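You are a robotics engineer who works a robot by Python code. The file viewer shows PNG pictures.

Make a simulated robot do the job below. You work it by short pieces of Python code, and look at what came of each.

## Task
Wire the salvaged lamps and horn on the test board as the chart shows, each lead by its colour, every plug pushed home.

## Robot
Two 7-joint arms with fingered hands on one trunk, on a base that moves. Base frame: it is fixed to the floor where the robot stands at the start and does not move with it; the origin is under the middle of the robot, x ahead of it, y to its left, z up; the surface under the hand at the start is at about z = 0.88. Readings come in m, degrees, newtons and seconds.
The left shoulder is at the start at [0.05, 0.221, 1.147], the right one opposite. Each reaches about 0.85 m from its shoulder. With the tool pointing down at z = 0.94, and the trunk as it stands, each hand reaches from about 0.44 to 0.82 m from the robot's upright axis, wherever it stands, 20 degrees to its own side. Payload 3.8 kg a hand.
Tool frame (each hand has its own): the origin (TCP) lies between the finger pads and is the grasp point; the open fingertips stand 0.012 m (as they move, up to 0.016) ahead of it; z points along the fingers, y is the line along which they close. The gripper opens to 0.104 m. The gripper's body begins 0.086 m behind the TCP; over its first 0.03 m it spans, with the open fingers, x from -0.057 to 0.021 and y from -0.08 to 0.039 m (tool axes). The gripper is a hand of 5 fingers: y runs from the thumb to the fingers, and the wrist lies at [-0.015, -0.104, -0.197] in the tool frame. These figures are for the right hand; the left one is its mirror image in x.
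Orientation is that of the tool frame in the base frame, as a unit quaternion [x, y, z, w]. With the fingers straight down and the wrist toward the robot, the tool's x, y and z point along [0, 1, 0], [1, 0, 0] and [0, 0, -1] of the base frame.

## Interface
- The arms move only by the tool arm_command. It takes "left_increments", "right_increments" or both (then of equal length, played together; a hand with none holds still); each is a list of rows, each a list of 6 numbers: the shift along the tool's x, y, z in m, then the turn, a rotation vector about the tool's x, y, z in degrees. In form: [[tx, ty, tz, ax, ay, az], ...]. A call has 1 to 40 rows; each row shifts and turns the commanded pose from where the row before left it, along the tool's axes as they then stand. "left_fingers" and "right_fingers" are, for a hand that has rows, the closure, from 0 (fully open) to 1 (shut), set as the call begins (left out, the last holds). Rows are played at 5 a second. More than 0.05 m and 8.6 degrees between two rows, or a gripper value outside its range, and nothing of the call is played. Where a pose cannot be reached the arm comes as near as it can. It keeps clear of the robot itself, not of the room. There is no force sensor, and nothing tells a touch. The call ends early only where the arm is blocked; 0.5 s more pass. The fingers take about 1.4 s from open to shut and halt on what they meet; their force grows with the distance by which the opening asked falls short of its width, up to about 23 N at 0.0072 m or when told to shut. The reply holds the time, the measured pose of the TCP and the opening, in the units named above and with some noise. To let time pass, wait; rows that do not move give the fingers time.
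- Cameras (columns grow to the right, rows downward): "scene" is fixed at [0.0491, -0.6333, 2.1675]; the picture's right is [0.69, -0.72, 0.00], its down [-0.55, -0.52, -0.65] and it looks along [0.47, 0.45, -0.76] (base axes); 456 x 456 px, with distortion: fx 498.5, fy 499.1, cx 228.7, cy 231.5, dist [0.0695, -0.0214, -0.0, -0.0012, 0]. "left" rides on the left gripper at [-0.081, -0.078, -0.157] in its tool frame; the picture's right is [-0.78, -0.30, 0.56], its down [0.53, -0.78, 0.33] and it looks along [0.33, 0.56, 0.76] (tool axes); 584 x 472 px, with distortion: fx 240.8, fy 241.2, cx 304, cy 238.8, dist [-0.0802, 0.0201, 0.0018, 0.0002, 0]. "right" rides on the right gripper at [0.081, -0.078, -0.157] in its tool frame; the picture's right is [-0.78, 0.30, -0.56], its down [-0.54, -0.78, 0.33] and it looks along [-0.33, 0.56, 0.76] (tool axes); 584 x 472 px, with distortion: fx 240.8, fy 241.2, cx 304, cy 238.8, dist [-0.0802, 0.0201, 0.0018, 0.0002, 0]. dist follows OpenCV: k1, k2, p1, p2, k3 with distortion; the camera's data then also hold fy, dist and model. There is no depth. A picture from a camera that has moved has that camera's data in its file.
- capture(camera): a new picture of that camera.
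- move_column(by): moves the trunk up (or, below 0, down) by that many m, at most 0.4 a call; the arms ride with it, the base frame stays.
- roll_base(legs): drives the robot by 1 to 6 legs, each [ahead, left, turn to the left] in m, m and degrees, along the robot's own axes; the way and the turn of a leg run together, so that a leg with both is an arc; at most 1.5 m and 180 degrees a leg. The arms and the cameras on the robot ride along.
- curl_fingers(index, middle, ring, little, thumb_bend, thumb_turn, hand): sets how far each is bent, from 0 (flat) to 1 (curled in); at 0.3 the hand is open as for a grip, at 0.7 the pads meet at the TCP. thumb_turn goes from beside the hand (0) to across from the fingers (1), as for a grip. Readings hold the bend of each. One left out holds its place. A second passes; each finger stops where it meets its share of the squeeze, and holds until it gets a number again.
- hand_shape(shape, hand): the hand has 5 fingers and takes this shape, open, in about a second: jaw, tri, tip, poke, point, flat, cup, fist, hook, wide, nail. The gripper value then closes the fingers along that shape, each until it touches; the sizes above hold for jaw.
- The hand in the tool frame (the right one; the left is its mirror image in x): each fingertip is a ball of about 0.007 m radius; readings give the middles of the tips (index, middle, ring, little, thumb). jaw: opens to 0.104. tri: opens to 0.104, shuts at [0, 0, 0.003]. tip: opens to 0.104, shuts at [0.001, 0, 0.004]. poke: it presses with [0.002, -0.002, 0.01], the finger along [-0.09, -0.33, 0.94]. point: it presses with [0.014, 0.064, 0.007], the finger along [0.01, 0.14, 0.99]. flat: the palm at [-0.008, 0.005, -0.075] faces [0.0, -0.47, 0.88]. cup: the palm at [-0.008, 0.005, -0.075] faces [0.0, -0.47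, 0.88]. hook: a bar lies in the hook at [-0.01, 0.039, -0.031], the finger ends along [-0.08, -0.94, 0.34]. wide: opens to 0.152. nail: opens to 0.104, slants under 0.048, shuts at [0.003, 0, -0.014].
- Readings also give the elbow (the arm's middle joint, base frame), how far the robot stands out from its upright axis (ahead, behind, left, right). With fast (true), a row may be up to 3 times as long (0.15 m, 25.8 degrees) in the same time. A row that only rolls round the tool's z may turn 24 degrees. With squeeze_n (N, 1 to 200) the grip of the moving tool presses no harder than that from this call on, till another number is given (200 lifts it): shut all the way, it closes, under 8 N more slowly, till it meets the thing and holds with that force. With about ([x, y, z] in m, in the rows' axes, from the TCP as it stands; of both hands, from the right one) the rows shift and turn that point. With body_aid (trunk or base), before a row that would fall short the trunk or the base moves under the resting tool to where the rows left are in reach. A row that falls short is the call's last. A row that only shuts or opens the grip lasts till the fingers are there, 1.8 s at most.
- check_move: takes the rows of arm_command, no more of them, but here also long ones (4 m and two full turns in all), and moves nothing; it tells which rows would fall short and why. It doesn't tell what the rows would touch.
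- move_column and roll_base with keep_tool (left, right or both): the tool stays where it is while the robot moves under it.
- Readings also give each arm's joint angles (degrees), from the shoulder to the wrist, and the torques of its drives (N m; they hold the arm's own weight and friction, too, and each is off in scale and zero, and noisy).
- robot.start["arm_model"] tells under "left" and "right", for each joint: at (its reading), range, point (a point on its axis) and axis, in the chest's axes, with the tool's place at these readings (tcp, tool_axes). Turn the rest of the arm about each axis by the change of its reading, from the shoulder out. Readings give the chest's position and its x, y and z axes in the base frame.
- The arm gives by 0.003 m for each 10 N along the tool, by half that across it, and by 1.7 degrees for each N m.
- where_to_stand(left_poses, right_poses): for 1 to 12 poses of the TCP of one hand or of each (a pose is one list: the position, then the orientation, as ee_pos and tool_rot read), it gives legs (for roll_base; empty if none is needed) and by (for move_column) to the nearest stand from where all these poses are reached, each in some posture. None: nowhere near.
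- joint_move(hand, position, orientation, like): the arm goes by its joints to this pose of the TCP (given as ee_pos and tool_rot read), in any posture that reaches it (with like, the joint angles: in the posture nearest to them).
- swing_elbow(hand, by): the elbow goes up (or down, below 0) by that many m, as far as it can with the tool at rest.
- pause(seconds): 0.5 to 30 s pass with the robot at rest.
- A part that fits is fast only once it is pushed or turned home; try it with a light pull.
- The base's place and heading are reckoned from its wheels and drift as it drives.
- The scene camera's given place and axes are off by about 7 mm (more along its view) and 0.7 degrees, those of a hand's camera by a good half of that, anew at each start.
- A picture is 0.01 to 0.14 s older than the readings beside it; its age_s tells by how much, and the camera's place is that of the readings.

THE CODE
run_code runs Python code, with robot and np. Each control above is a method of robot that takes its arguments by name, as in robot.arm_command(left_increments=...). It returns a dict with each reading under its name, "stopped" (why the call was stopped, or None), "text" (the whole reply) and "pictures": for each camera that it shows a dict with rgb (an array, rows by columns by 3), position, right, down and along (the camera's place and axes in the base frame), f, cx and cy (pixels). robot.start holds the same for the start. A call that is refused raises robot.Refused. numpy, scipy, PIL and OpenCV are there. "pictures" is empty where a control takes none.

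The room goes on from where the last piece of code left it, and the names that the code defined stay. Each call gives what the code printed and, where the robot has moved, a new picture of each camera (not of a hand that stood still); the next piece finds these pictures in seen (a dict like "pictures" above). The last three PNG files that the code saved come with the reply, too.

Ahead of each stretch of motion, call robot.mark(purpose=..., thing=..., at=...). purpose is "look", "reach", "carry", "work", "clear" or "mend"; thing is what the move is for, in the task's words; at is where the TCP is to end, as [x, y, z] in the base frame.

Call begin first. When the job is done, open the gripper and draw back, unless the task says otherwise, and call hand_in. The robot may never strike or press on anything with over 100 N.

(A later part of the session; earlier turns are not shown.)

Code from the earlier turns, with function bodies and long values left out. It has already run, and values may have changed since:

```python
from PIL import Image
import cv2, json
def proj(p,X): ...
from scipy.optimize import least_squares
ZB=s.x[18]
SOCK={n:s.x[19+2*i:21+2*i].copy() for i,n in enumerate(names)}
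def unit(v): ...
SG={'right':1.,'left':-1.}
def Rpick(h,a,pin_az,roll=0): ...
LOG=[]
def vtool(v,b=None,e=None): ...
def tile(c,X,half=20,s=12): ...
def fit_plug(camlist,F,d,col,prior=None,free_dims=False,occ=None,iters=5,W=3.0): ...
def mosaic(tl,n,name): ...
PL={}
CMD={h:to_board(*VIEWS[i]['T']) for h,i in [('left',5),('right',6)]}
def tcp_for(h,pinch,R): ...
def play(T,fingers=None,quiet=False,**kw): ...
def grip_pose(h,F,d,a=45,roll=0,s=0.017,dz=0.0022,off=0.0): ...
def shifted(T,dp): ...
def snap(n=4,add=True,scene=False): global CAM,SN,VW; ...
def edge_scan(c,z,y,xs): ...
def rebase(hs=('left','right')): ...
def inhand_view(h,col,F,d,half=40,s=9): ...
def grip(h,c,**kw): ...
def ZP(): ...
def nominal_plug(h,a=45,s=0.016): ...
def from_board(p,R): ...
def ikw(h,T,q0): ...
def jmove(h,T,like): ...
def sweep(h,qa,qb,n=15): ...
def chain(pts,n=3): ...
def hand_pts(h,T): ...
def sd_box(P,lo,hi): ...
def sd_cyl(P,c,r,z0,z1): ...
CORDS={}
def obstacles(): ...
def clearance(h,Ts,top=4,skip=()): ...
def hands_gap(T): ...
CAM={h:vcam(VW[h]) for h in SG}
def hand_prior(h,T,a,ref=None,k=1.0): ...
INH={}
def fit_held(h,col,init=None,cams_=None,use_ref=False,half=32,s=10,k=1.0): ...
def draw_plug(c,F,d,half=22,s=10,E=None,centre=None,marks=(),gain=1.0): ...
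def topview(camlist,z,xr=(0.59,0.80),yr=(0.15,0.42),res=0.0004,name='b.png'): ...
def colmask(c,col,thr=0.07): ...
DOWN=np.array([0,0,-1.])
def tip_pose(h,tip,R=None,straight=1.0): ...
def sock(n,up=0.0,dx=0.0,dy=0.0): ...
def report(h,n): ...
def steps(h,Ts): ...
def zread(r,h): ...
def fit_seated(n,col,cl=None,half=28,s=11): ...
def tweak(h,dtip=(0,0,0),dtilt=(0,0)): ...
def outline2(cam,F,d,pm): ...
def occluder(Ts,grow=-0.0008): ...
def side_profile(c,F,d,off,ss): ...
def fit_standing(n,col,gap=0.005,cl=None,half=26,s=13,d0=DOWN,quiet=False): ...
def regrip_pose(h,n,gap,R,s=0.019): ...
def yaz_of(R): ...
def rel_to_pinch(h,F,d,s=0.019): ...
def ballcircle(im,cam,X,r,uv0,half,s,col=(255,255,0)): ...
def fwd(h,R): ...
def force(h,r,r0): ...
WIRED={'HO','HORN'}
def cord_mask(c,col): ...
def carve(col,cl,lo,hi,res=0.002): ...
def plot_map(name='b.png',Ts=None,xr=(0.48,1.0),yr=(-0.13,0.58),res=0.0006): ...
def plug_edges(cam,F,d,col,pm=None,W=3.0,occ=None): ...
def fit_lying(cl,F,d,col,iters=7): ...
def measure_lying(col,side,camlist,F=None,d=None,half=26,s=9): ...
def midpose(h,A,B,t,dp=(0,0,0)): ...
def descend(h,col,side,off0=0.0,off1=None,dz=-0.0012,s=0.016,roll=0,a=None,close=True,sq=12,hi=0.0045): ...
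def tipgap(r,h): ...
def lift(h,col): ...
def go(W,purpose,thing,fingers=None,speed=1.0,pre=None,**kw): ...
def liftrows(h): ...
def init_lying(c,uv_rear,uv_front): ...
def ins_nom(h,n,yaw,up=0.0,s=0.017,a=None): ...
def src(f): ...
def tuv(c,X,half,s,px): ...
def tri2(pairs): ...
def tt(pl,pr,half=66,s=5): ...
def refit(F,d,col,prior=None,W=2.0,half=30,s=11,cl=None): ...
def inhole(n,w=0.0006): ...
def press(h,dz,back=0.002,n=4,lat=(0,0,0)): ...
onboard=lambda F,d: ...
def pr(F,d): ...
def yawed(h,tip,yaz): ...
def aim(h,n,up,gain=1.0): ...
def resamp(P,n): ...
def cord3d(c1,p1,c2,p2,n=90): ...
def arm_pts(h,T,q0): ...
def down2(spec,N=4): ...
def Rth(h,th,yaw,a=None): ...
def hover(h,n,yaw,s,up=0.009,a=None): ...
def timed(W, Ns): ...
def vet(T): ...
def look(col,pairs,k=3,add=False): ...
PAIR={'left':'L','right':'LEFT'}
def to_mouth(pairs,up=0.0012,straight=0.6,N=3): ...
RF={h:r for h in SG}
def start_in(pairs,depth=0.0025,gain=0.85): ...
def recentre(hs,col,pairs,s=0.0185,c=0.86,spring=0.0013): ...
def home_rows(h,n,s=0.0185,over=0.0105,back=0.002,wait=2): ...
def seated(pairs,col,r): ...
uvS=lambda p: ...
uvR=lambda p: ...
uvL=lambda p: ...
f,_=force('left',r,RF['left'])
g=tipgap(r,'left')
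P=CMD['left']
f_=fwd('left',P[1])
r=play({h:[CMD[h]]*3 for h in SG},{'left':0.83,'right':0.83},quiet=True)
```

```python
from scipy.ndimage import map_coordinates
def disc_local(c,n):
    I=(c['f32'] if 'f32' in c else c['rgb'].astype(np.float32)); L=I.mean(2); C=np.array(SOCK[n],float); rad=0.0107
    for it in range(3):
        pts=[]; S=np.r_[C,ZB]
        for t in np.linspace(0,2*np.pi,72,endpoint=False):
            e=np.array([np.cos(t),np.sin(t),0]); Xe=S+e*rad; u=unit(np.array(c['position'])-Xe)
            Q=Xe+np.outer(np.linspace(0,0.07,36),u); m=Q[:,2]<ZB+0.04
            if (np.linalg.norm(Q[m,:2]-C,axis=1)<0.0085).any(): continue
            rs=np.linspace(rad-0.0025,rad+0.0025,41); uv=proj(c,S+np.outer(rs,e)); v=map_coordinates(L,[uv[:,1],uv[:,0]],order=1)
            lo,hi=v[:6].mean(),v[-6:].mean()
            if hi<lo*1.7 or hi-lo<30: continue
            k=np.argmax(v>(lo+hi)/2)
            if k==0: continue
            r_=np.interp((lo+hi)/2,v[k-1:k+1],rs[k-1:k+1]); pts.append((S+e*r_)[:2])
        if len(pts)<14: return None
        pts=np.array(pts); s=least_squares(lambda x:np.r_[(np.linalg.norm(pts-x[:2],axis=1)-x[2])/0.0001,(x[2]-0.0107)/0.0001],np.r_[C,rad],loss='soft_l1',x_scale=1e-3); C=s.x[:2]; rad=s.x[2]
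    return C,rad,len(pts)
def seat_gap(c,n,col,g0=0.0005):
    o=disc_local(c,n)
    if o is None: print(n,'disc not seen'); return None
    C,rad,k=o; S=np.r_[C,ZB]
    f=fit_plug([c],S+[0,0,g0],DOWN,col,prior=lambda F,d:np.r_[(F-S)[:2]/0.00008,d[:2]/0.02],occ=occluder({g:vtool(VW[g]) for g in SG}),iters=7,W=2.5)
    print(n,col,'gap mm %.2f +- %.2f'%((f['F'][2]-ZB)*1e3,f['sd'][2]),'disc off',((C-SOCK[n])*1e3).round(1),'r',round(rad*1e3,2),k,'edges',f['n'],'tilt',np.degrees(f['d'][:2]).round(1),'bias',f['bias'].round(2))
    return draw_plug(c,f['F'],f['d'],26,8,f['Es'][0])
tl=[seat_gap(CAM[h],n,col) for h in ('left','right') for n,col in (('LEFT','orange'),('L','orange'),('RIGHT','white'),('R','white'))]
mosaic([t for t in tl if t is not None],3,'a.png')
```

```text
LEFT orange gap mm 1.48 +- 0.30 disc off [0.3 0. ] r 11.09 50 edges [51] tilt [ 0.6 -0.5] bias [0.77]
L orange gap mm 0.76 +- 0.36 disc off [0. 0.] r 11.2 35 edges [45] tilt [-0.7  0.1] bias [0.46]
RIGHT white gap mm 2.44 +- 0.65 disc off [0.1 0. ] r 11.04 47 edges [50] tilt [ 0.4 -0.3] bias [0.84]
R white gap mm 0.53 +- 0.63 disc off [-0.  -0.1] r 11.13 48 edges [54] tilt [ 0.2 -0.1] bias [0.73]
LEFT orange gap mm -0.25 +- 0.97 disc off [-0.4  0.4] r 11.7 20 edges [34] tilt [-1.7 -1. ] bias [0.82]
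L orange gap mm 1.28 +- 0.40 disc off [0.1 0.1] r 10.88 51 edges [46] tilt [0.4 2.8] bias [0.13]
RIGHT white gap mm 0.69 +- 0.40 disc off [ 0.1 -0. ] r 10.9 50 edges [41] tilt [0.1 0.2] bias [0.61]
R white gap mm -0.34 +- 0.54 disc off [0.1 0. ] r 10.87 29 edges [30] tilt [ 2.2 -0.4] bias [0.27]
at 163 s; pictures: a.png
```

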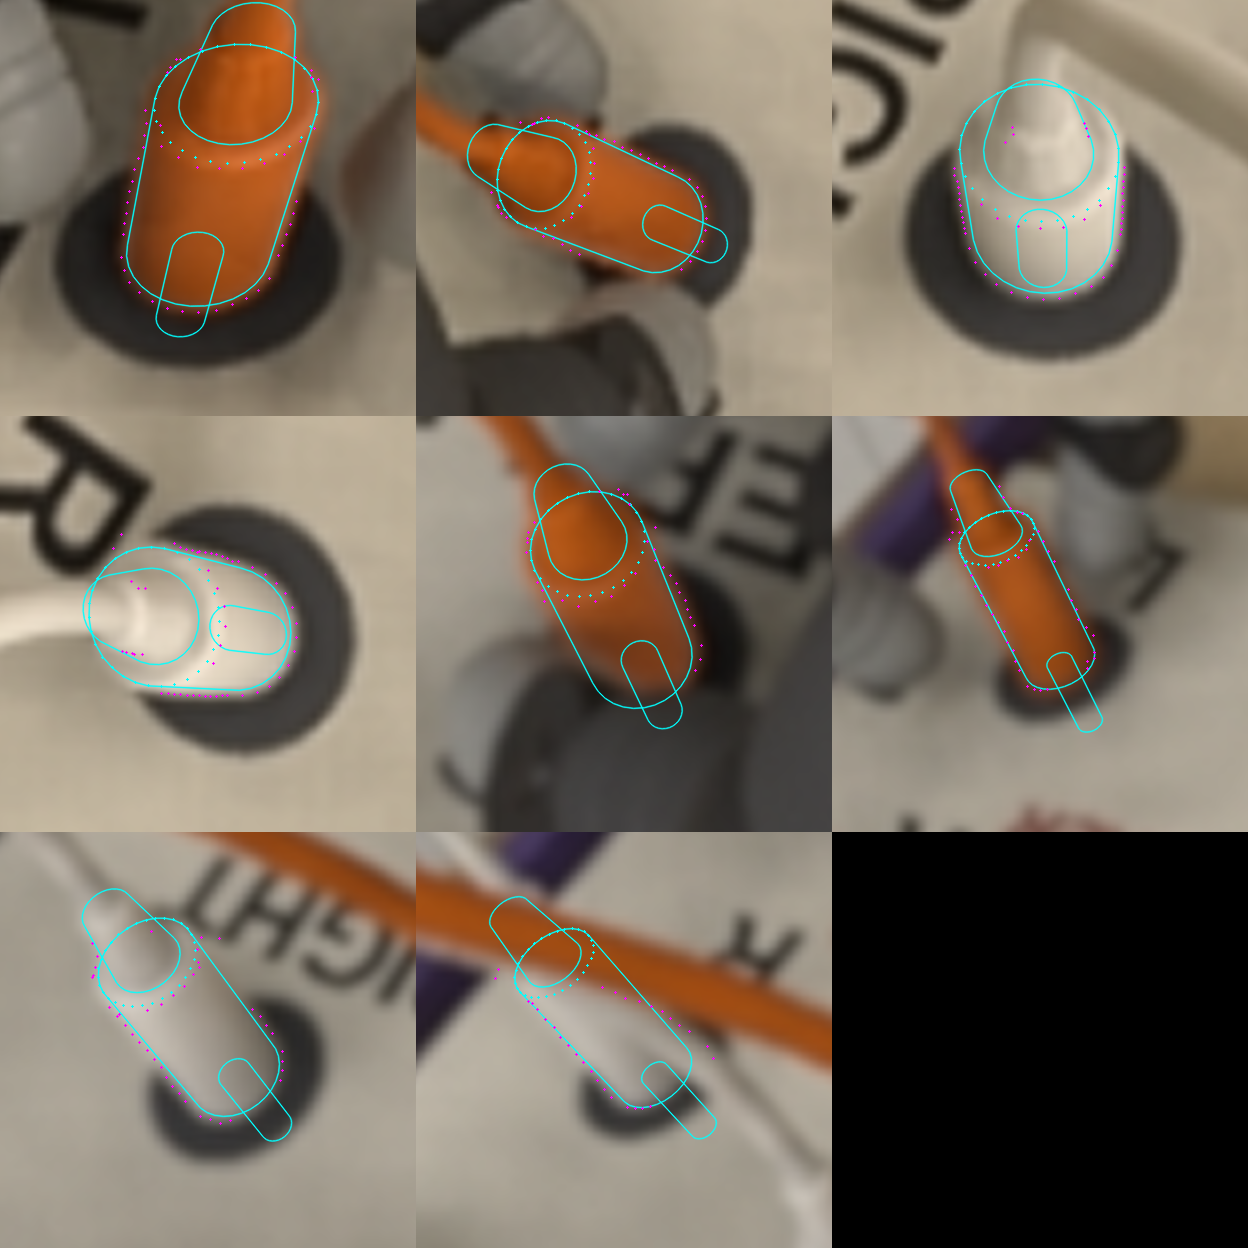

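```python
WIRED|={'L','LEFT'}
snap(add=False,scene=True); cl,cr,cs=CAM['left'],CAM['right'],CAM['scene']
X=np.array([0.64,0.47,1.02]); im=tile(cs,X,45,10)
q=(proj(cs,np.array(cl['position']))-proj(cs,X)+45)*10; cv2.circle(im,tuple(q.round().astype(int).tolist()),4,(255,0,255),-1)
Image.fromarray(im).save('c.png'); print(np.round(cl['position'],3),np.round(cl['along'],2),np.round(cl['right'],2),np.round(cl['down'],2),proj(cr,np.array(cl['position'])))
Image.fromarray(np.hstack([CAM['left']['rgb'],CAM['right']['rgb']])).save('b.png')
```

```text
right sockets ['IN'] e [-0.   0.4  0.3] [ 0.01 -0.01  0.01] rms 0.0 | true-cmd [-1.1  1.3  1.3] [ 0.25 -0.14  0.11]
left sockets ['IN', 'F', 'HL'] e [-0.4 -1.2 -0.4] [-0.07  0.    0.08] rms 0.06 | true-cmd [ 0.4 -0.2 -0.2] [-0.13 -0.23  0.02]
[0.612 0.483 1.104] [ 0.62 -0.02 -0.79] [-0.67 -0.54 -0.51] [-0.41  0.84 -0.35] [-87.2752  31.3225]
at 163 s; pictures: c.png, b.png
```

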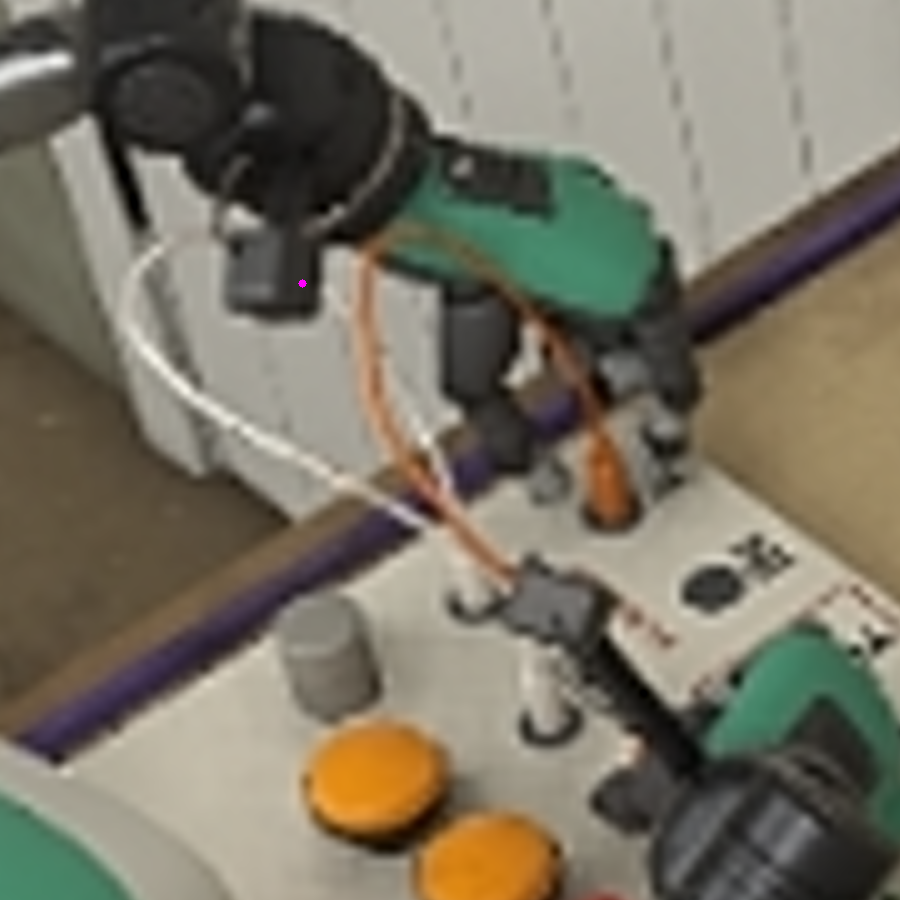

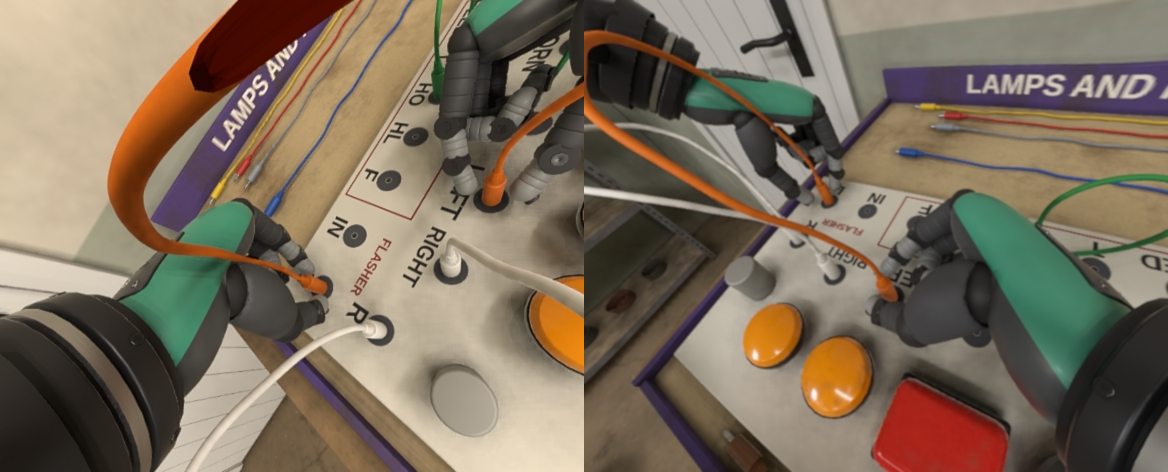

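```python
AH={'left':45,'right':45}; INH.clear()
PLf=CMD['left']; PR=CMD['right']; b=np.array([0.5,0.86,0]); f_=fwd('right',PR[1])
W={'left':[shifted(PLf,b*0.018+[0,0,0.012]),shifted(PLf,b*0.035+[0,0,0.065]),tcp_for('left',[0.84,0.52,1.06],Rpick('left',80,84))],
   'right':[shifted(PR,-f_*0.012+[0,0,0.010]),shifted(PR,-f_*0.03+[0.005,0,0.075]),tcp_for('right',[0.80,0.12,1.06],Rpick('right',86,-86))]}
T=timed(W,[2,3,10]); ok=vet(T)
if ok:
    robot.mark(purpose='reach',thing='grey lead plugs',at=[float(x) for x in from_board(*W['left'][-1])[0]])
    r=play(T); snap(scene=True)
    Image.fromarray(np.hstack([CAM['left']['rgb'],CAM['right']['rgb']])).save('b.png')
    Image.fromarray(tile(CAM['scene'],np.array([0.70,0.38,0.95]),90,5)).save('c.png')
```

```text
left max step 0.022 2.7 [(5, 'cord white', 'wrist', 0), (8, 'plug L', 'index', 0), (24, 'board', 'index', 0), (44, 'tray', 'index', 0)]
right max step 0.04 5.1 [(-8, 'cord green', 'palm', 0), (4, 'plug LEFT', 'thumb', 0), (21, 'board', 'little', 0), (23, 'tail', 'thumb', 0)]
hands (0.124, 0, 'index', 'index')
in reach
t 167.0 stopped None chest [0.2048, 0.2455, 1.0684]
right pos [0.8021 0.1198 1.0675] err mm [ 0.1 -0.6  2.5] deg 0.49 open 0.016 q [130, 35, -92, 83, -99, 81, -136] elbow [0.47, -0.12, 1.17] tips [0.0016, 0.0163, 0.0042] [0.0002, -0.0155, 0.003]
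left pos [0.8412 0.5205 1.0655] err mm [-0.7  1.6  0.6] deg 0.18 open 0.0196 q [114, 41, -68, 72, 66, -87, 18] elbow [0.47, 0.64, 1.11] tips [-0.0002, 0.0164, 0.0044] [0.0004, -0.0168, 0.0026]
right sockets ['T', 'FEED', 'FUSE2', 'FUSE1', 'EARTH'] e [-0.1 -0.1 -0.6] [-0.03 -0.02 -0.02] rms 0.04 | true-cmd [-0.7 -0.3  1.6] [ 0.15 -0.45 -0.1 ]
left sockets ['IN'] e [ 0.9 -0.  -0.1] [ 0.   -0.06  0.02] rms 0.0 | true-cmd [-0.6  0.9  0.3] [-0.14 -0.05  0.  ]
at 167 s; pictures: scene, right, left, b.png, c.png
```

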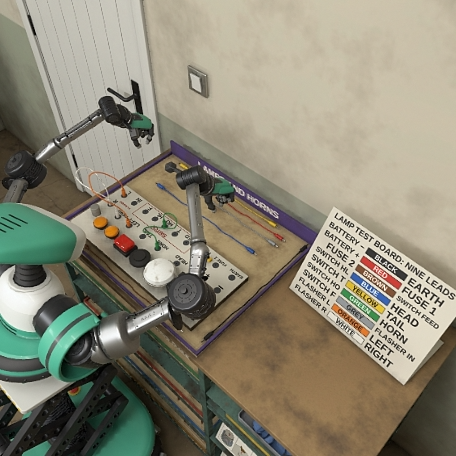

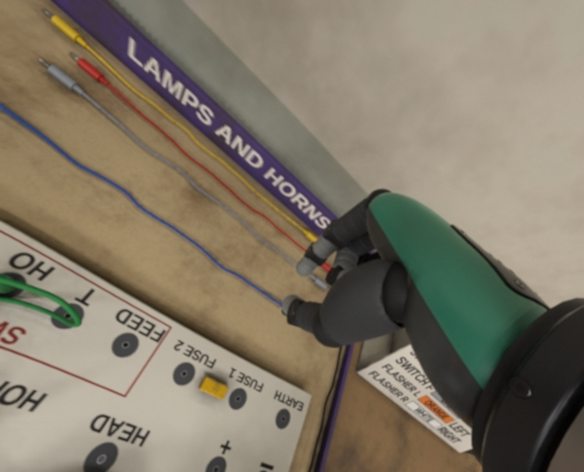

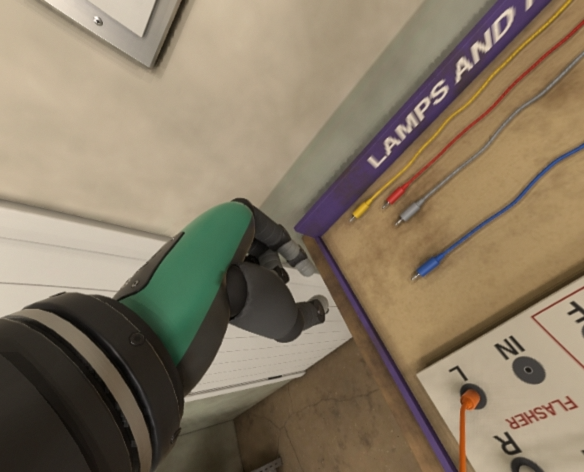

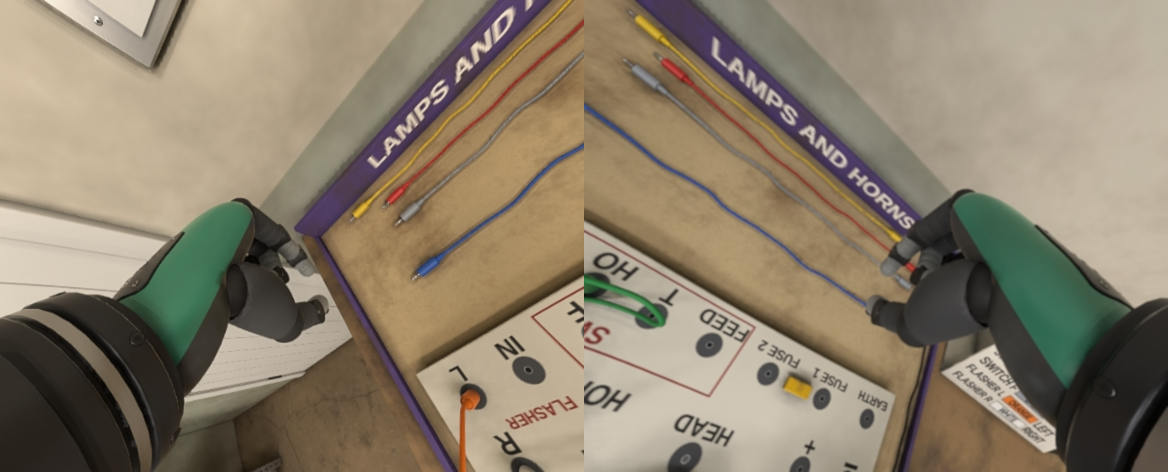

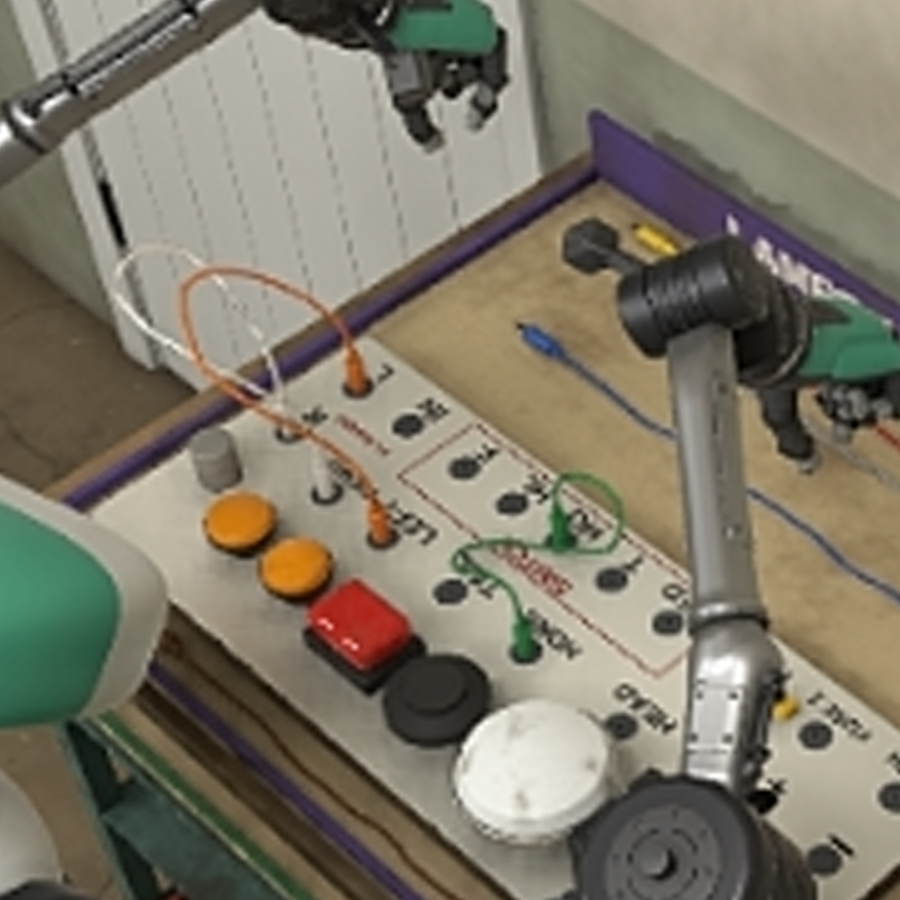

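```python
AH={'left':42,'right':42}; cl,cr=CAM['left'],CAM['right']
def to_pick(col,sides={'left':'left','right':'right'},s=0.0165,Ns=(6,3,2),c=0.84,mid=None):
    W={}
    for h,sd in sides.items():
        G=grip_pose(h,*PL[col,sd],a=AH[h],roll=1,dz=-0.001,s=s); W[h]=[shifted(G,[-0.008,0,0.105]),shifted(G,[0,0,0.05]),shifted(G,[0,0,0.022])]
    T=timed(W,Ns)
    if not vet(T): return None
    robot.mark(purpose='reach',thing=col+' lead plugs',at=[float(x) for x in from_board(*G)[0]])
    r=play(T,{h:c for h in sides}); snap(scene=True); tl=[]
    for h,sd in sides.items():
        OLD[col,sd]=PL[col,sd]; tl+=measure_lying(col,sd,[CAM[h]],half=40,s=8)
    mosaic(tl,2,'a.png'); return r
OLD={}
tl=measure_lying('grey','left',[cl,cr])+measure_lying('red','left',[cl,cr])+measure_lying('yellow','left',[cl,cr])
r=to_pick('grey',Ns=(7,3,2))
Image.fromarray(tile(CAM['scene'],np.array([0.70,0.38,0.95]),90,5)).save('c.png')
```

```text
grey left [0.9193 0.4457 0.897 ] az 90.0 moved [ 0.3  0.4 -0.3] [40, 40] [0.16 0.17 0.17 0.51 0.27] 0.15
red left [0.9544 0.4439 0.8969] az 90.2 moved [1.1 0.2 0.2] [40, 40] [0.2  0.2  0.23 0.56 0.26] 0.13
yellow left [0.9799 0.4958 0.897 ] az 91.0 moved [-1.6  0.9  0. ] [40, 40] [0.19 0.19 0.15 0.63 0.27] 0.22
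left max step 0.026 5.5 [(20, 'tray', 'thumb', 10), (43, 'wall', 'index', 9), (70, 'cord green', 'wrist', 10), (75, 'room', 'index', 8)]
right max step 0.036 6.4 [(20, 'tray', 'thumb', 10), (40, 'wall', 'index', 10), (72, 'room', 'index', 8), (88, 'board', 'camera', 10)]
hands (0.03, 7, 'camera', 'camera')
in reach
t 169.9 stopped None chest [0.2067, 0.2451, 1.0639]
right pos [ 0.922  -0.0036  0.9241] err mm [-0.9 -1.1  2.4] deg 0.21 open 0.016 q [118, 13, -118, 51, -124, 75, -148] elbow [0.53, -0.02, 1.11] tips [0.0016, 0.0163, 0.0042] [0.0002, -0.0155, 0.003]
left pos [0.9211 0.426  0.9216] err mm [-0.2  0.5 -0.1] deg 0.18 open 0.0146 q [107, 5, -94, 43, 37, -83, 26] elbow [0.54, 0.46, 1.06] tips [-0.0014, 0.0151, 0.004] [0.0009, -0.0159, 0.0032]
right sockets [] e [0. 0. 0.] [0. 0. 0.] rms None | true-cmd [-0.8 -1.1  1.9] [ 0.14 -0.15 -0.06]
left sockets [] e [0. 0. 0.] [0. 0. 0.] rms None | true-cmd [0.5 1.1 0. ] [-0.1  -0.11  0.09]
grey left [0.9197 0.4455 0.8971] az 89.0 moved [ 0.4 -0.2  0.1] [40] [0.21 0.65 0.15 0.65 0.29] 0.2
grey right [ 0.9208 -0.0254  0.8971] az -88.8 moved [ 0.7 -2.7  0.1] [40] [0.19 0.64 0.15 0.6  0.28] 0.17
at 170 s; pictures: scene, right, left, a.png, c.png
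```

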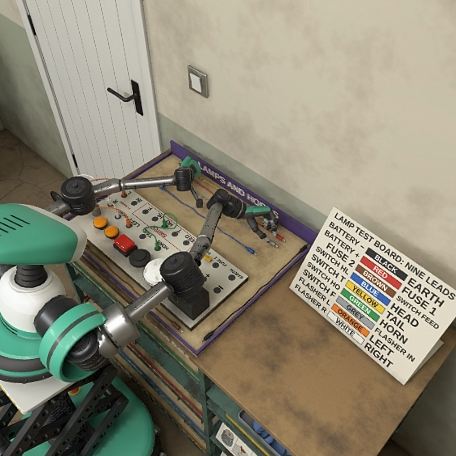

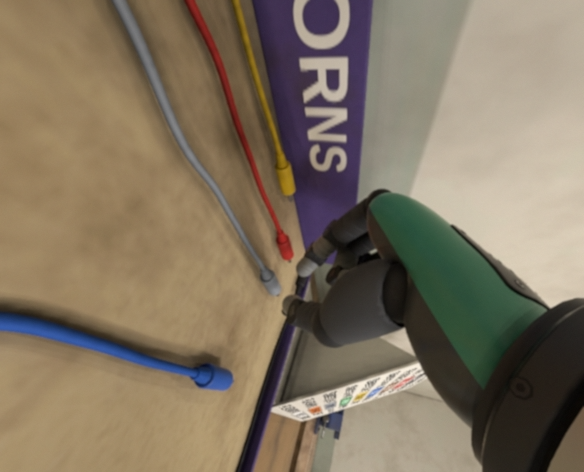

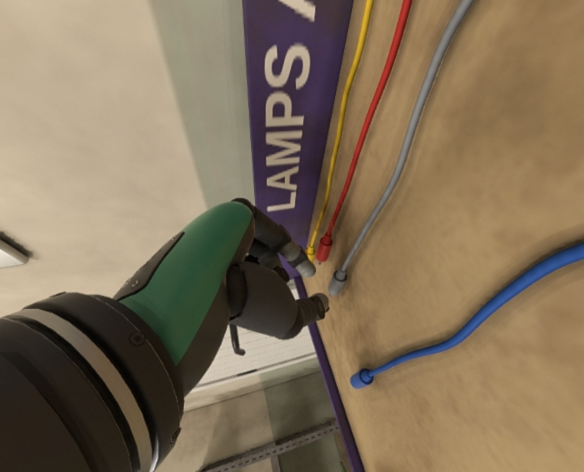

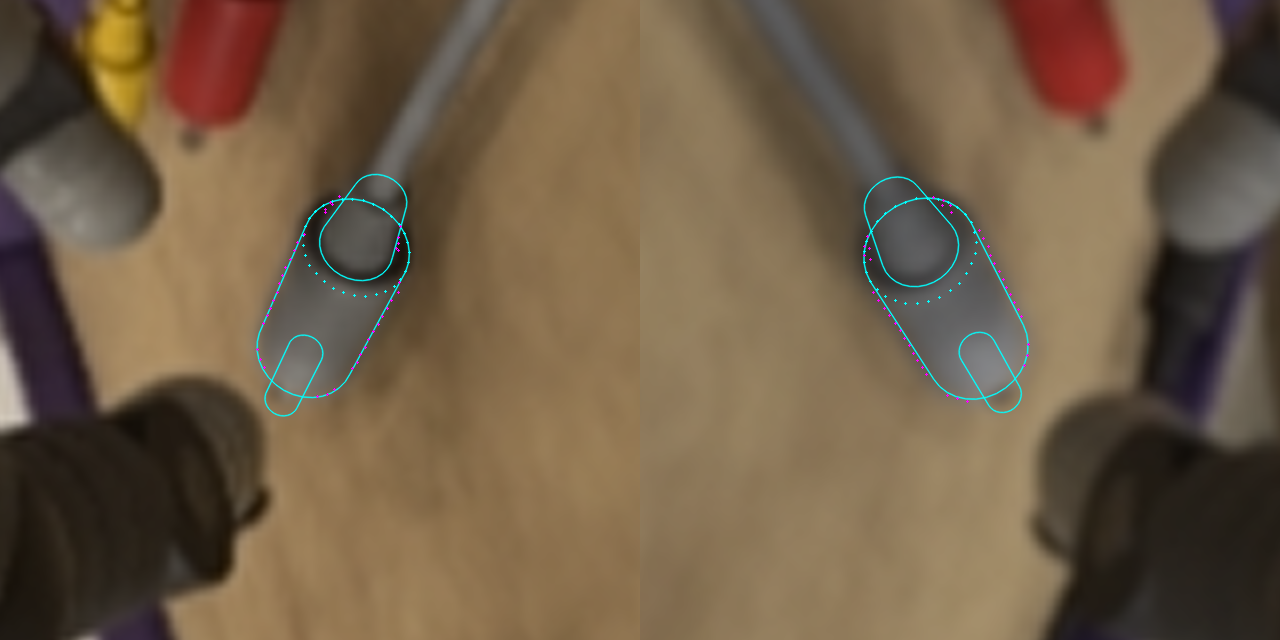

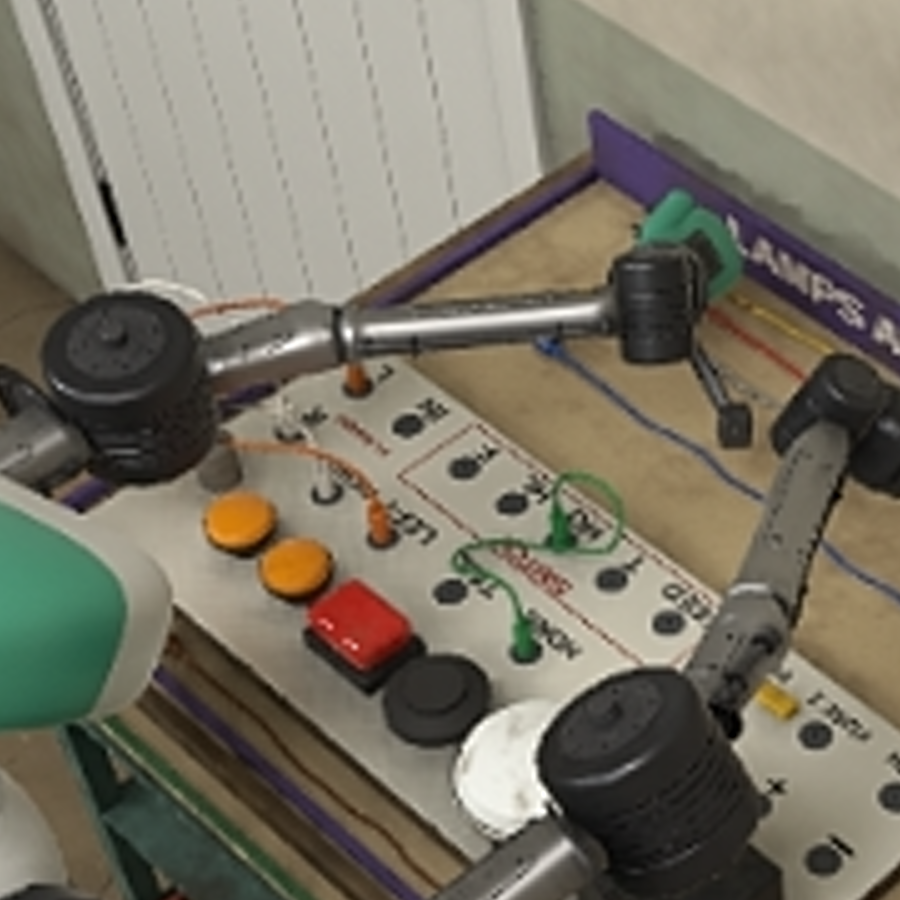

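```python
PL['grey','right']=(np.array([0.9203,-0.0232,ZP()]),np.array([0.01,-1,0.]))
def pick2(col,spec):
    r=down2(spec); ok=True
    for h in spec:
        f=force(h,r,LOG[-2])[0]
        if not -9<f[2]<-1.5: ok=False
    if not ok: print('tips not seated as expected'); snap(add=False); mosaic([inhand_view(h,col,*PL[col,spec[h][1]],half=40,s=8) for h in spec],2,'a.png'); return None
    r=play({h:[CMD[h]]*4 for h in spec},{h:1.0 for h in spec},squeeze_n=9,quiet=True); print('closed',{h:tipgap(r,h) for h in spec})
    robot.mark(purpose='carry',thing=col+' lead',at=[float(x) for x in from_board(*CMD[next(iter(spec))])[0]+[0,0,0.03]])
    T={h:[CMD[h]]+[shifted(CMD[h],-PL[col,spec[h][1]][1]*b+[0,0,z]) for b,z in ((0,0.005),(0.001,0.012),(0.003,0.021),(0.006,0.032))] for h in spec}
    r=play(T,quiet=True); print('lifted',{h:tipgap(r,h) for h in spec}); snap(add=False); tl=[]
    for h in spec:
        INH.pop(h,None); F,d=nominal_plug(h,AH[h],spec[h][2]); tl.append(draw_plug(CAM[h],F+[0,0,-0.003],d,36,9))
    mosaic(tl,2,'a.png'); return r
r=pick2('grey',{'left':('grey','left',0.0165,-0.0035,0.0005),'right':('grey','right',0.0165,-0.0025,0.0005)})
```

```text
left down: err [-0.5 -2.   2.8] tips [0.0002, 0.0158, 0.0045] [0.0011, -0.0154, 0.0029] force [-1.5 -0.4 -4.8]
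right down: err [-1.3  1.   1.7] tips [-0.0001, 0.0156, 0.0036] [-0.0017, -0.0158, 0.0031] force [-0.6 -1.1 -2.3]
closed {'left': 20.6, 'right': 20.9}
lifted {'left': 22.9, 'right': 21.8}
right sockets [] e [0. 0. 0.] [0. 0. 0.] rms None | true-cmd [ 0.4 -0.1 -0.5] [-0.21  0.21  0.03]
left sockets [] e [0. 0. 0.] [0. 0. 0.] rms None | true-cmd [-0.3 -0.9  0. ] [-0.11  0.02 -0.26]
at 174 s; pictures: scene, right, left, a.png
```

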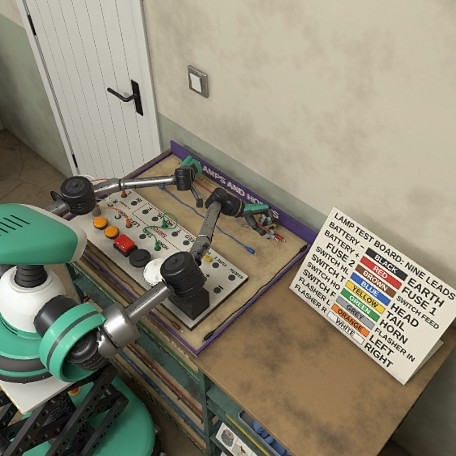

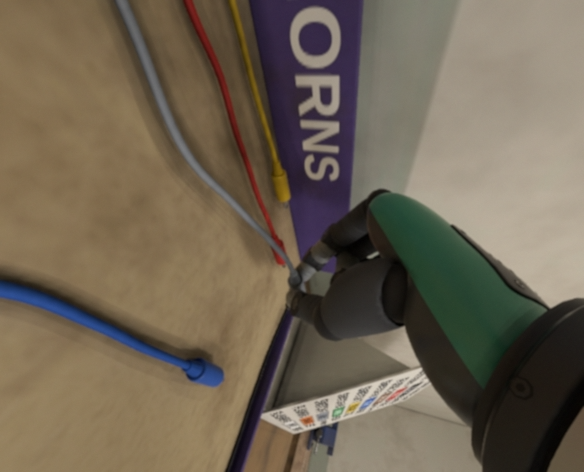

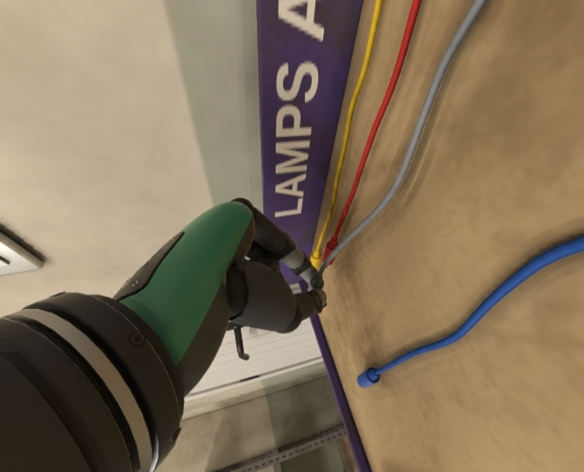

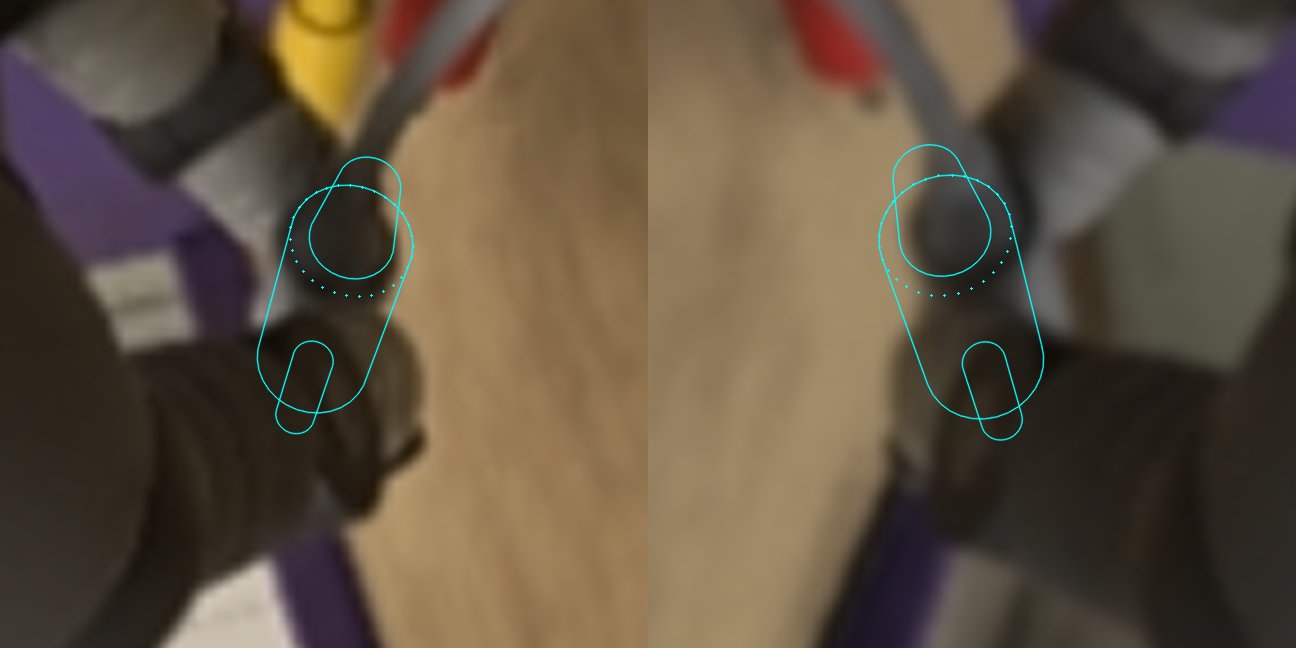

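```python
CORDS['orange']=resamp([(0.716,0.5065,0.95),(0.711,0.508,0.972),(0.69,0.512,0.995),(0.66,0.515,1.012),(0.62,0.515,1.02),(0.58,0.50,1.02),(0.565,0.47,1.01),(0.585,0.43,0.995),(0.615,0.40,0.98),(0.632,0.385,0.962),(0.636,0.381,0.95)],70)
CORDS['white']=resamp([(0.656,0.506,0.95),(0.655,0.515,0.975),(0.645,0.545,1.0),(0.62,0.58,1.02),(0.585,0.585,1.03),(0.565,0.55,1.025),(0.585,0.50,1.005),(0.615,0.46,0.985),(0.633,0.445,0.965),(0.636,0.441,0.95)],70)
for h,n in (('left','IN'),('right','F')):
    for yaw in (15,25,35,45,55,65):
        H=hover(h,n,yaw,0.0165); print(h,yaw,clearance(h,shifted(H,[0,0,-0.022]),4))
```

```text
left 15 [(-11, 'cord orange', 'thumb'), (2, 'plug L', 'ring'), (11, 'board', 'index'), (17, 'cord white', 'wrist')]
left 25 [(-8, 'cord orange', 'thumb'), (8, 'plug L', 'thumb'), (11, 'board', 'index'), (31, 'tray', 'index')]
left 35 [(-7, 'cord orange', 'thumb'), (5, 'plug L', 'thumb'), (11, 'board', 'index'), (31, 'tray', 'index')]
left 45 [(0, 'cord orange', 'thumb'), (5, 'plug L', 'thumb'), (11, 'board', 'index'), (31, 'tray', 'index')]
left 55 [(7, 'cord orange', 'thumb'), (8, 'plug L', 'thumb'), (11, 'board', 'index'), (31, 'tray', 'index')]
left 65 [(11, 'board', 'index'), (12, 'plug L', 'thumb'), (14, 'cord orange', 'thumb'), (31, 'tray', 'index')]
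right 15 [(-13, 'cord green', 'palm'), (11, 'board', 'index'), (19, 'plug HO', 'little'), (31, 'tray', 'index')]
right 25 [(-8, 'cord green', 'wrist'), (11, 'board', 'index'), (29, 'plug HO', 'little'), (31, 'tray', 'index')]
right 35 [(-1, 'cord green', 'wrist'), (11, 'board', 'index'), (31, 'tray', 'index'), (37, 'plug HO', 'thumb')]
right 45 [(11, 'board', 'index'), (13, 'cord green', 'wrist'), (31, 'tray', 'index'), (40, 'plug HO', 'thumb')]
right 55 [(11, 'board', 'index'), (30, 'cord green', 'wrist'), (31, 'tray', 'index'), (43, 'plug HO', 'thumb')]
right 65 [(11, 'board', 'index'), (31, 'tray', 'index'), (48, 'cord green', 'wrist'), (49, 'plug HO', 'thumb')]
at 174 s; pictures: none, as the robot has not moved
```

```python
PAIR={'left':'IN','right':'F'}
HL_=shifted(hover('left','IN',24,0.017),fwd('left',Rth('left',90,24))*0.001); HR_=shifted(hover('right','F',35,0.017),fwd('right',Rth('right',90,35))*0.001)
W={'left':[tcp_for('left',[0.905,0.42,0.975],Rth('left',33,2)),tcp_for('left',[0.86,0.44,1.02],Rth('left',66,10)),tcp_for('left',[0.738,0.457,1.02],Rth('left',88,22)),HL_],
   'right':[tcp_for('right',[0.90,0.055,0.975],Rth('right',33,2)),tcp_for('right',[0.85,0.19,1.025],Rth('right',66,12)),tcp_for('right',[0.738,0.375,1.02],Rth('right',88,32)),HR_]}
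T=timed(W,[5,5,7,5])
def carry(T,col,pairs,s=0.017,o=0.002):
    if not vet(T): return None
    h0=next(iter(pairs)); robot.mark(purpose='carry',thing=col+' lead to '+' and '.join(pairs.values()),at=[float(x) for x in from_board(*T[h0][-1])[0]])
    r=play(T); print({h:tipgap(r,h) for h in pairs}); snap(scene=True); tl=[]
    for h,n in pairs.items():
        F,d=nominal_plug(h,AH[h],s); F=F+fwd(h,vtool(VW[h])[1])*o
        tl+=fit_held(h,col,init=(F,d),half=30,s=11); report(h,n)
    mosaic(tl,2,'a.png'); return r
r=carry(T,'grey',PAIR,o=0.0015)
```

```text
left max step 0.022 6.8 [(1, 'cord orange', 'thumb', 20), (17, 'plug L', 'little', 20), (33, 'board', 'index', 20), (41, 'cord white', 'thumb', 20)]
right max step 0.038 6.9 [(19, 'cord green', 'wrist', 20), (33, 'board', 'index', 20), (41, 'tray', 'index', 0), (48, 'plug HO', 'little', 20)]
hands (0.023, 0, 'camera', 'camera')
in reach
t 178.6 stopped None chest [0.2061, 0.2461, 1.0645]
right pos [0.7205 0.3884 0.953 ] err mm [-0.   0.  -2.3] deg 0.2 open 0.008 q [102, 22, -80, 82, -75, 48, -147] elbow [0.53, -0.06, 1.04] tips [0.0008, 0.0113, 0.0045] [-0.0003, -0.0104, 0.0031]
left pos [0.719  0.4566 0.9561] err mm [-0.7  0.9  0.8] deg 0.2 open 0.0 q [73, 63, -42, 94, 113, -69, 12] elbow [0.38, 0.71, 0.99] tips [-0.0006, 0.0105, 0.005] [0.0002, -0.0121, 0.0037]
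{'left': 22.7, 'right': 21.8}
right sockets ['HL', 'HO'] e [ 0.6  0.5 -0.3] [ 0.05 -0.01 -0.26] rms 0.06 | true-cmd [ 0.1  0.6 -2.2] [-0.11  0.11 -0.23]
left sockets ['FEED', 'FUSE2', 'EARTH', 'TAIL', 'HORN', 'PLUS', 'MINUS'] e [-0.8 -0.4 -0.2] [ 0.06  0.03 -0.1 ] rms 0.1 | true-cmd [-1.4  0.7  1. ] [ 0.11  0.25 -0.19]
left grey tip [0.7122 0.4543 0.925 ] tilt xy deg [-3.4  6. ] | in hand: s 14.3 y 0.3 n -3.3 piv 4.1 yaw -5.3 | n [19, 10] sd [0.5 0.8 0.4 1.9 1.2] rms 0.58
    left IN tip - hole mm [-3.5  2.7 12.9] tilt [-3.4  6. ]
right grey tip [0.7167 0.3929 0.9196] tilt xy deg [-0.2  0.5] | in hand: s 16.3 y 1.0 n 2.0 piv 0.6 yaw 0.3 | n [10, 34] sd [0.2 0.5 0.3 1.1 0.6] rms 0.25
    right F tip - hole mm [0.8 1.4 7.5] tilt [-0.2  0.5]
at 179 s; pictures: scene, right, left, a.png
```

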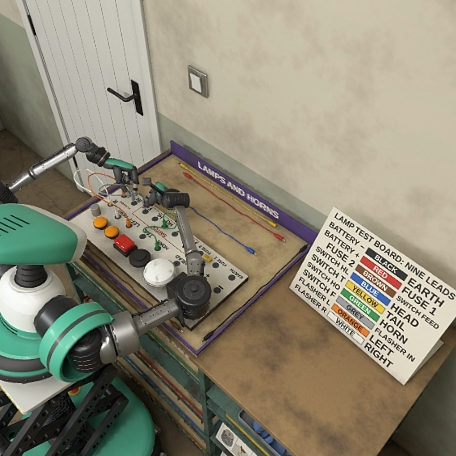

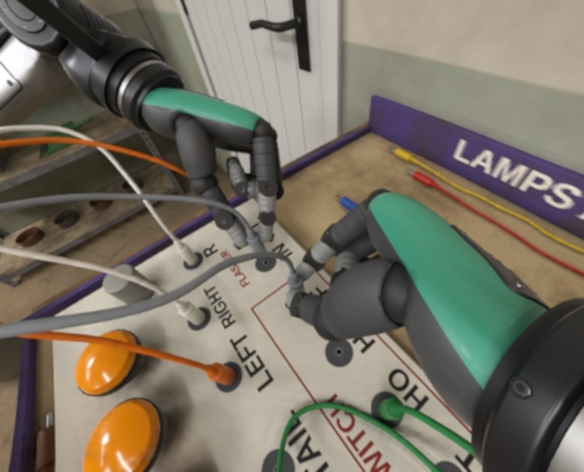

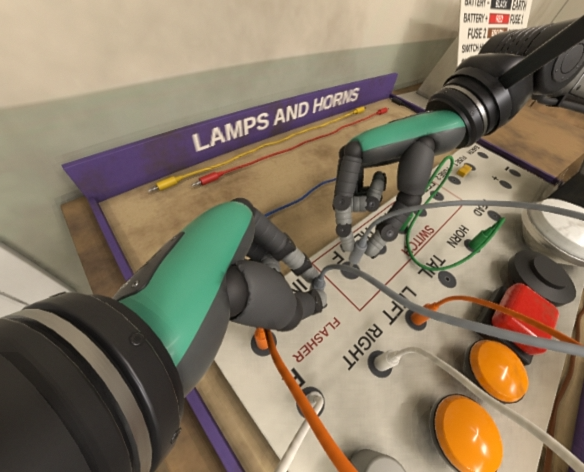

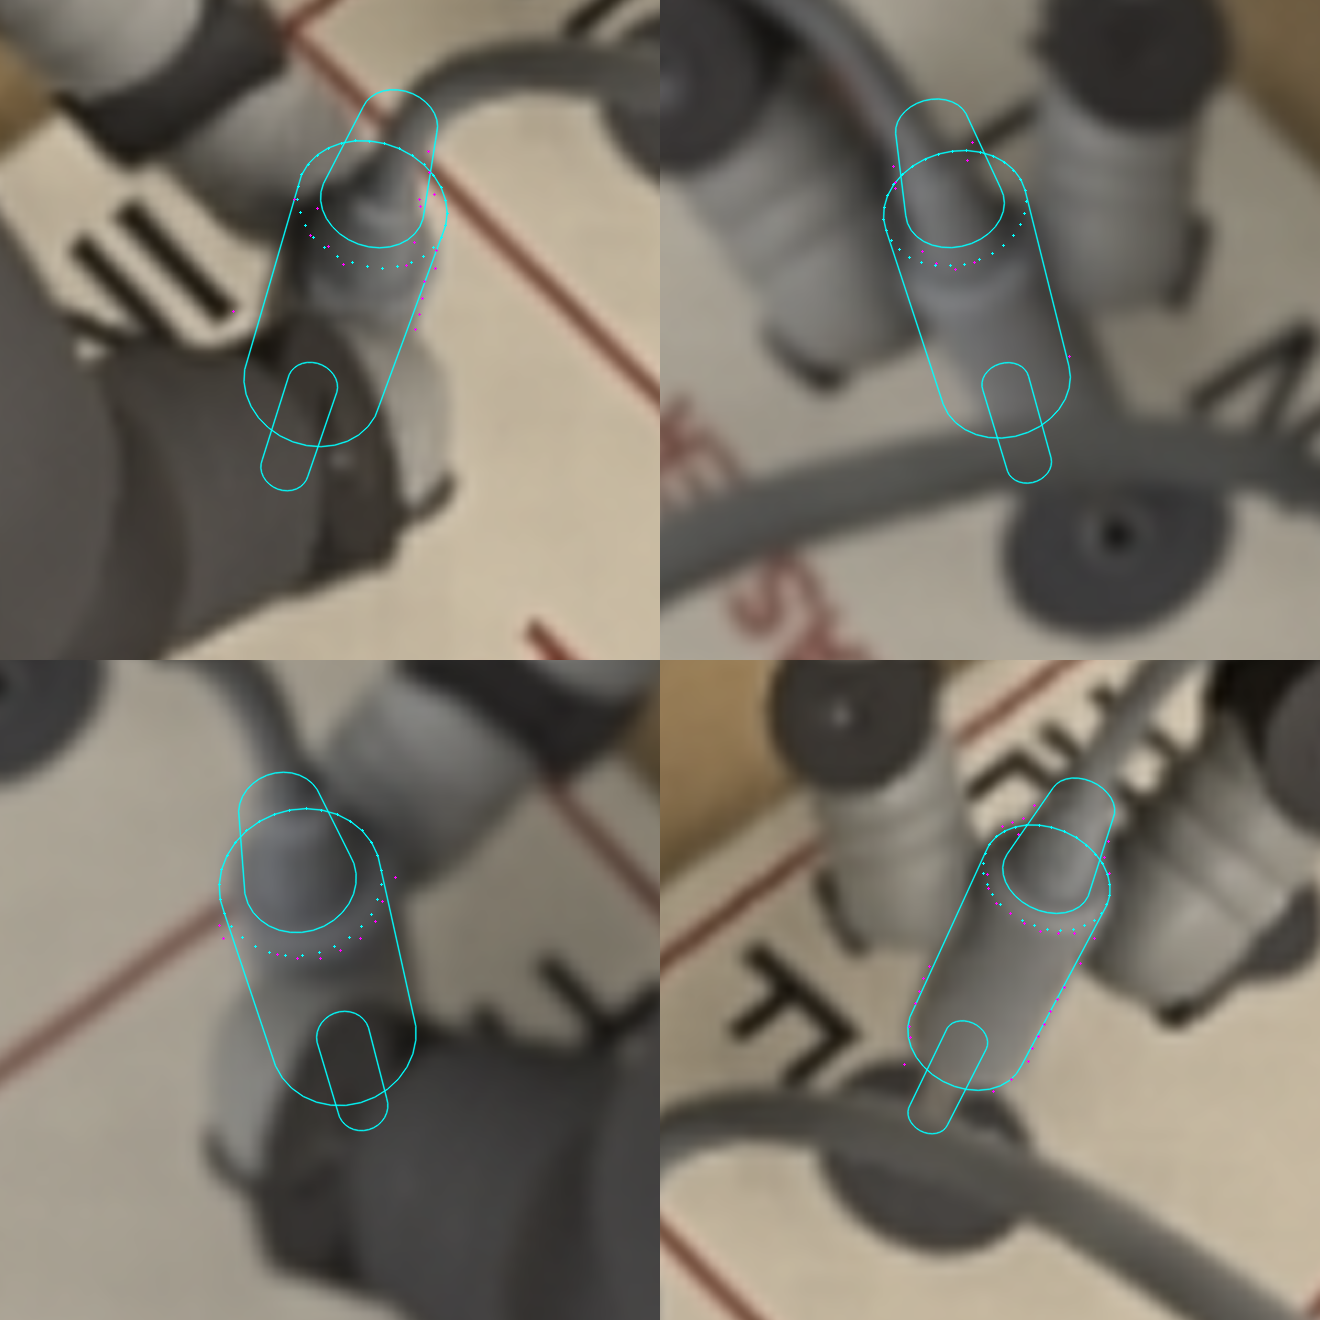

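```python
snap(n=6,add=False); cl,cr=CAM['left'],CAM['right']
def enh(im,lo=0,hi=200): return np.clip((im.astype(float)-lo)*255/(hi-lo),0,255).astype(np.uint8)
X=sock('IN',0.028); X2=sock('F',0.028)
mosaic([enh(tile(cl,X,28,12)),enh(tile(cr,X,28,12)),enh(tile(cr,X2,28,12)),enh(tile(cl,X2,28,12))],2,'a.png')
```

```text
right sockets ['HL', 'HO'] e [ 0.6  0.5 -0.3] [ 0.05 -0.01 -0.26] rms 0.06 | true-cmd [ 0.1  0.6 -2.2] [-0.11  0.11 -0.23]
left sockets ['FEED', 'FUSE2', 'EARTH', 'TAIL', 'HORN', 'PLUS', 'MINUS'] e [-0.8 -0.4 -0.2] [ 0.06  0.03 -0.1 ] rms 0.1 | true-cmd [-1.3  0.7  1. ] [ 0.11  0.26 -0.19]
at 179 s; pictures: a.png
```

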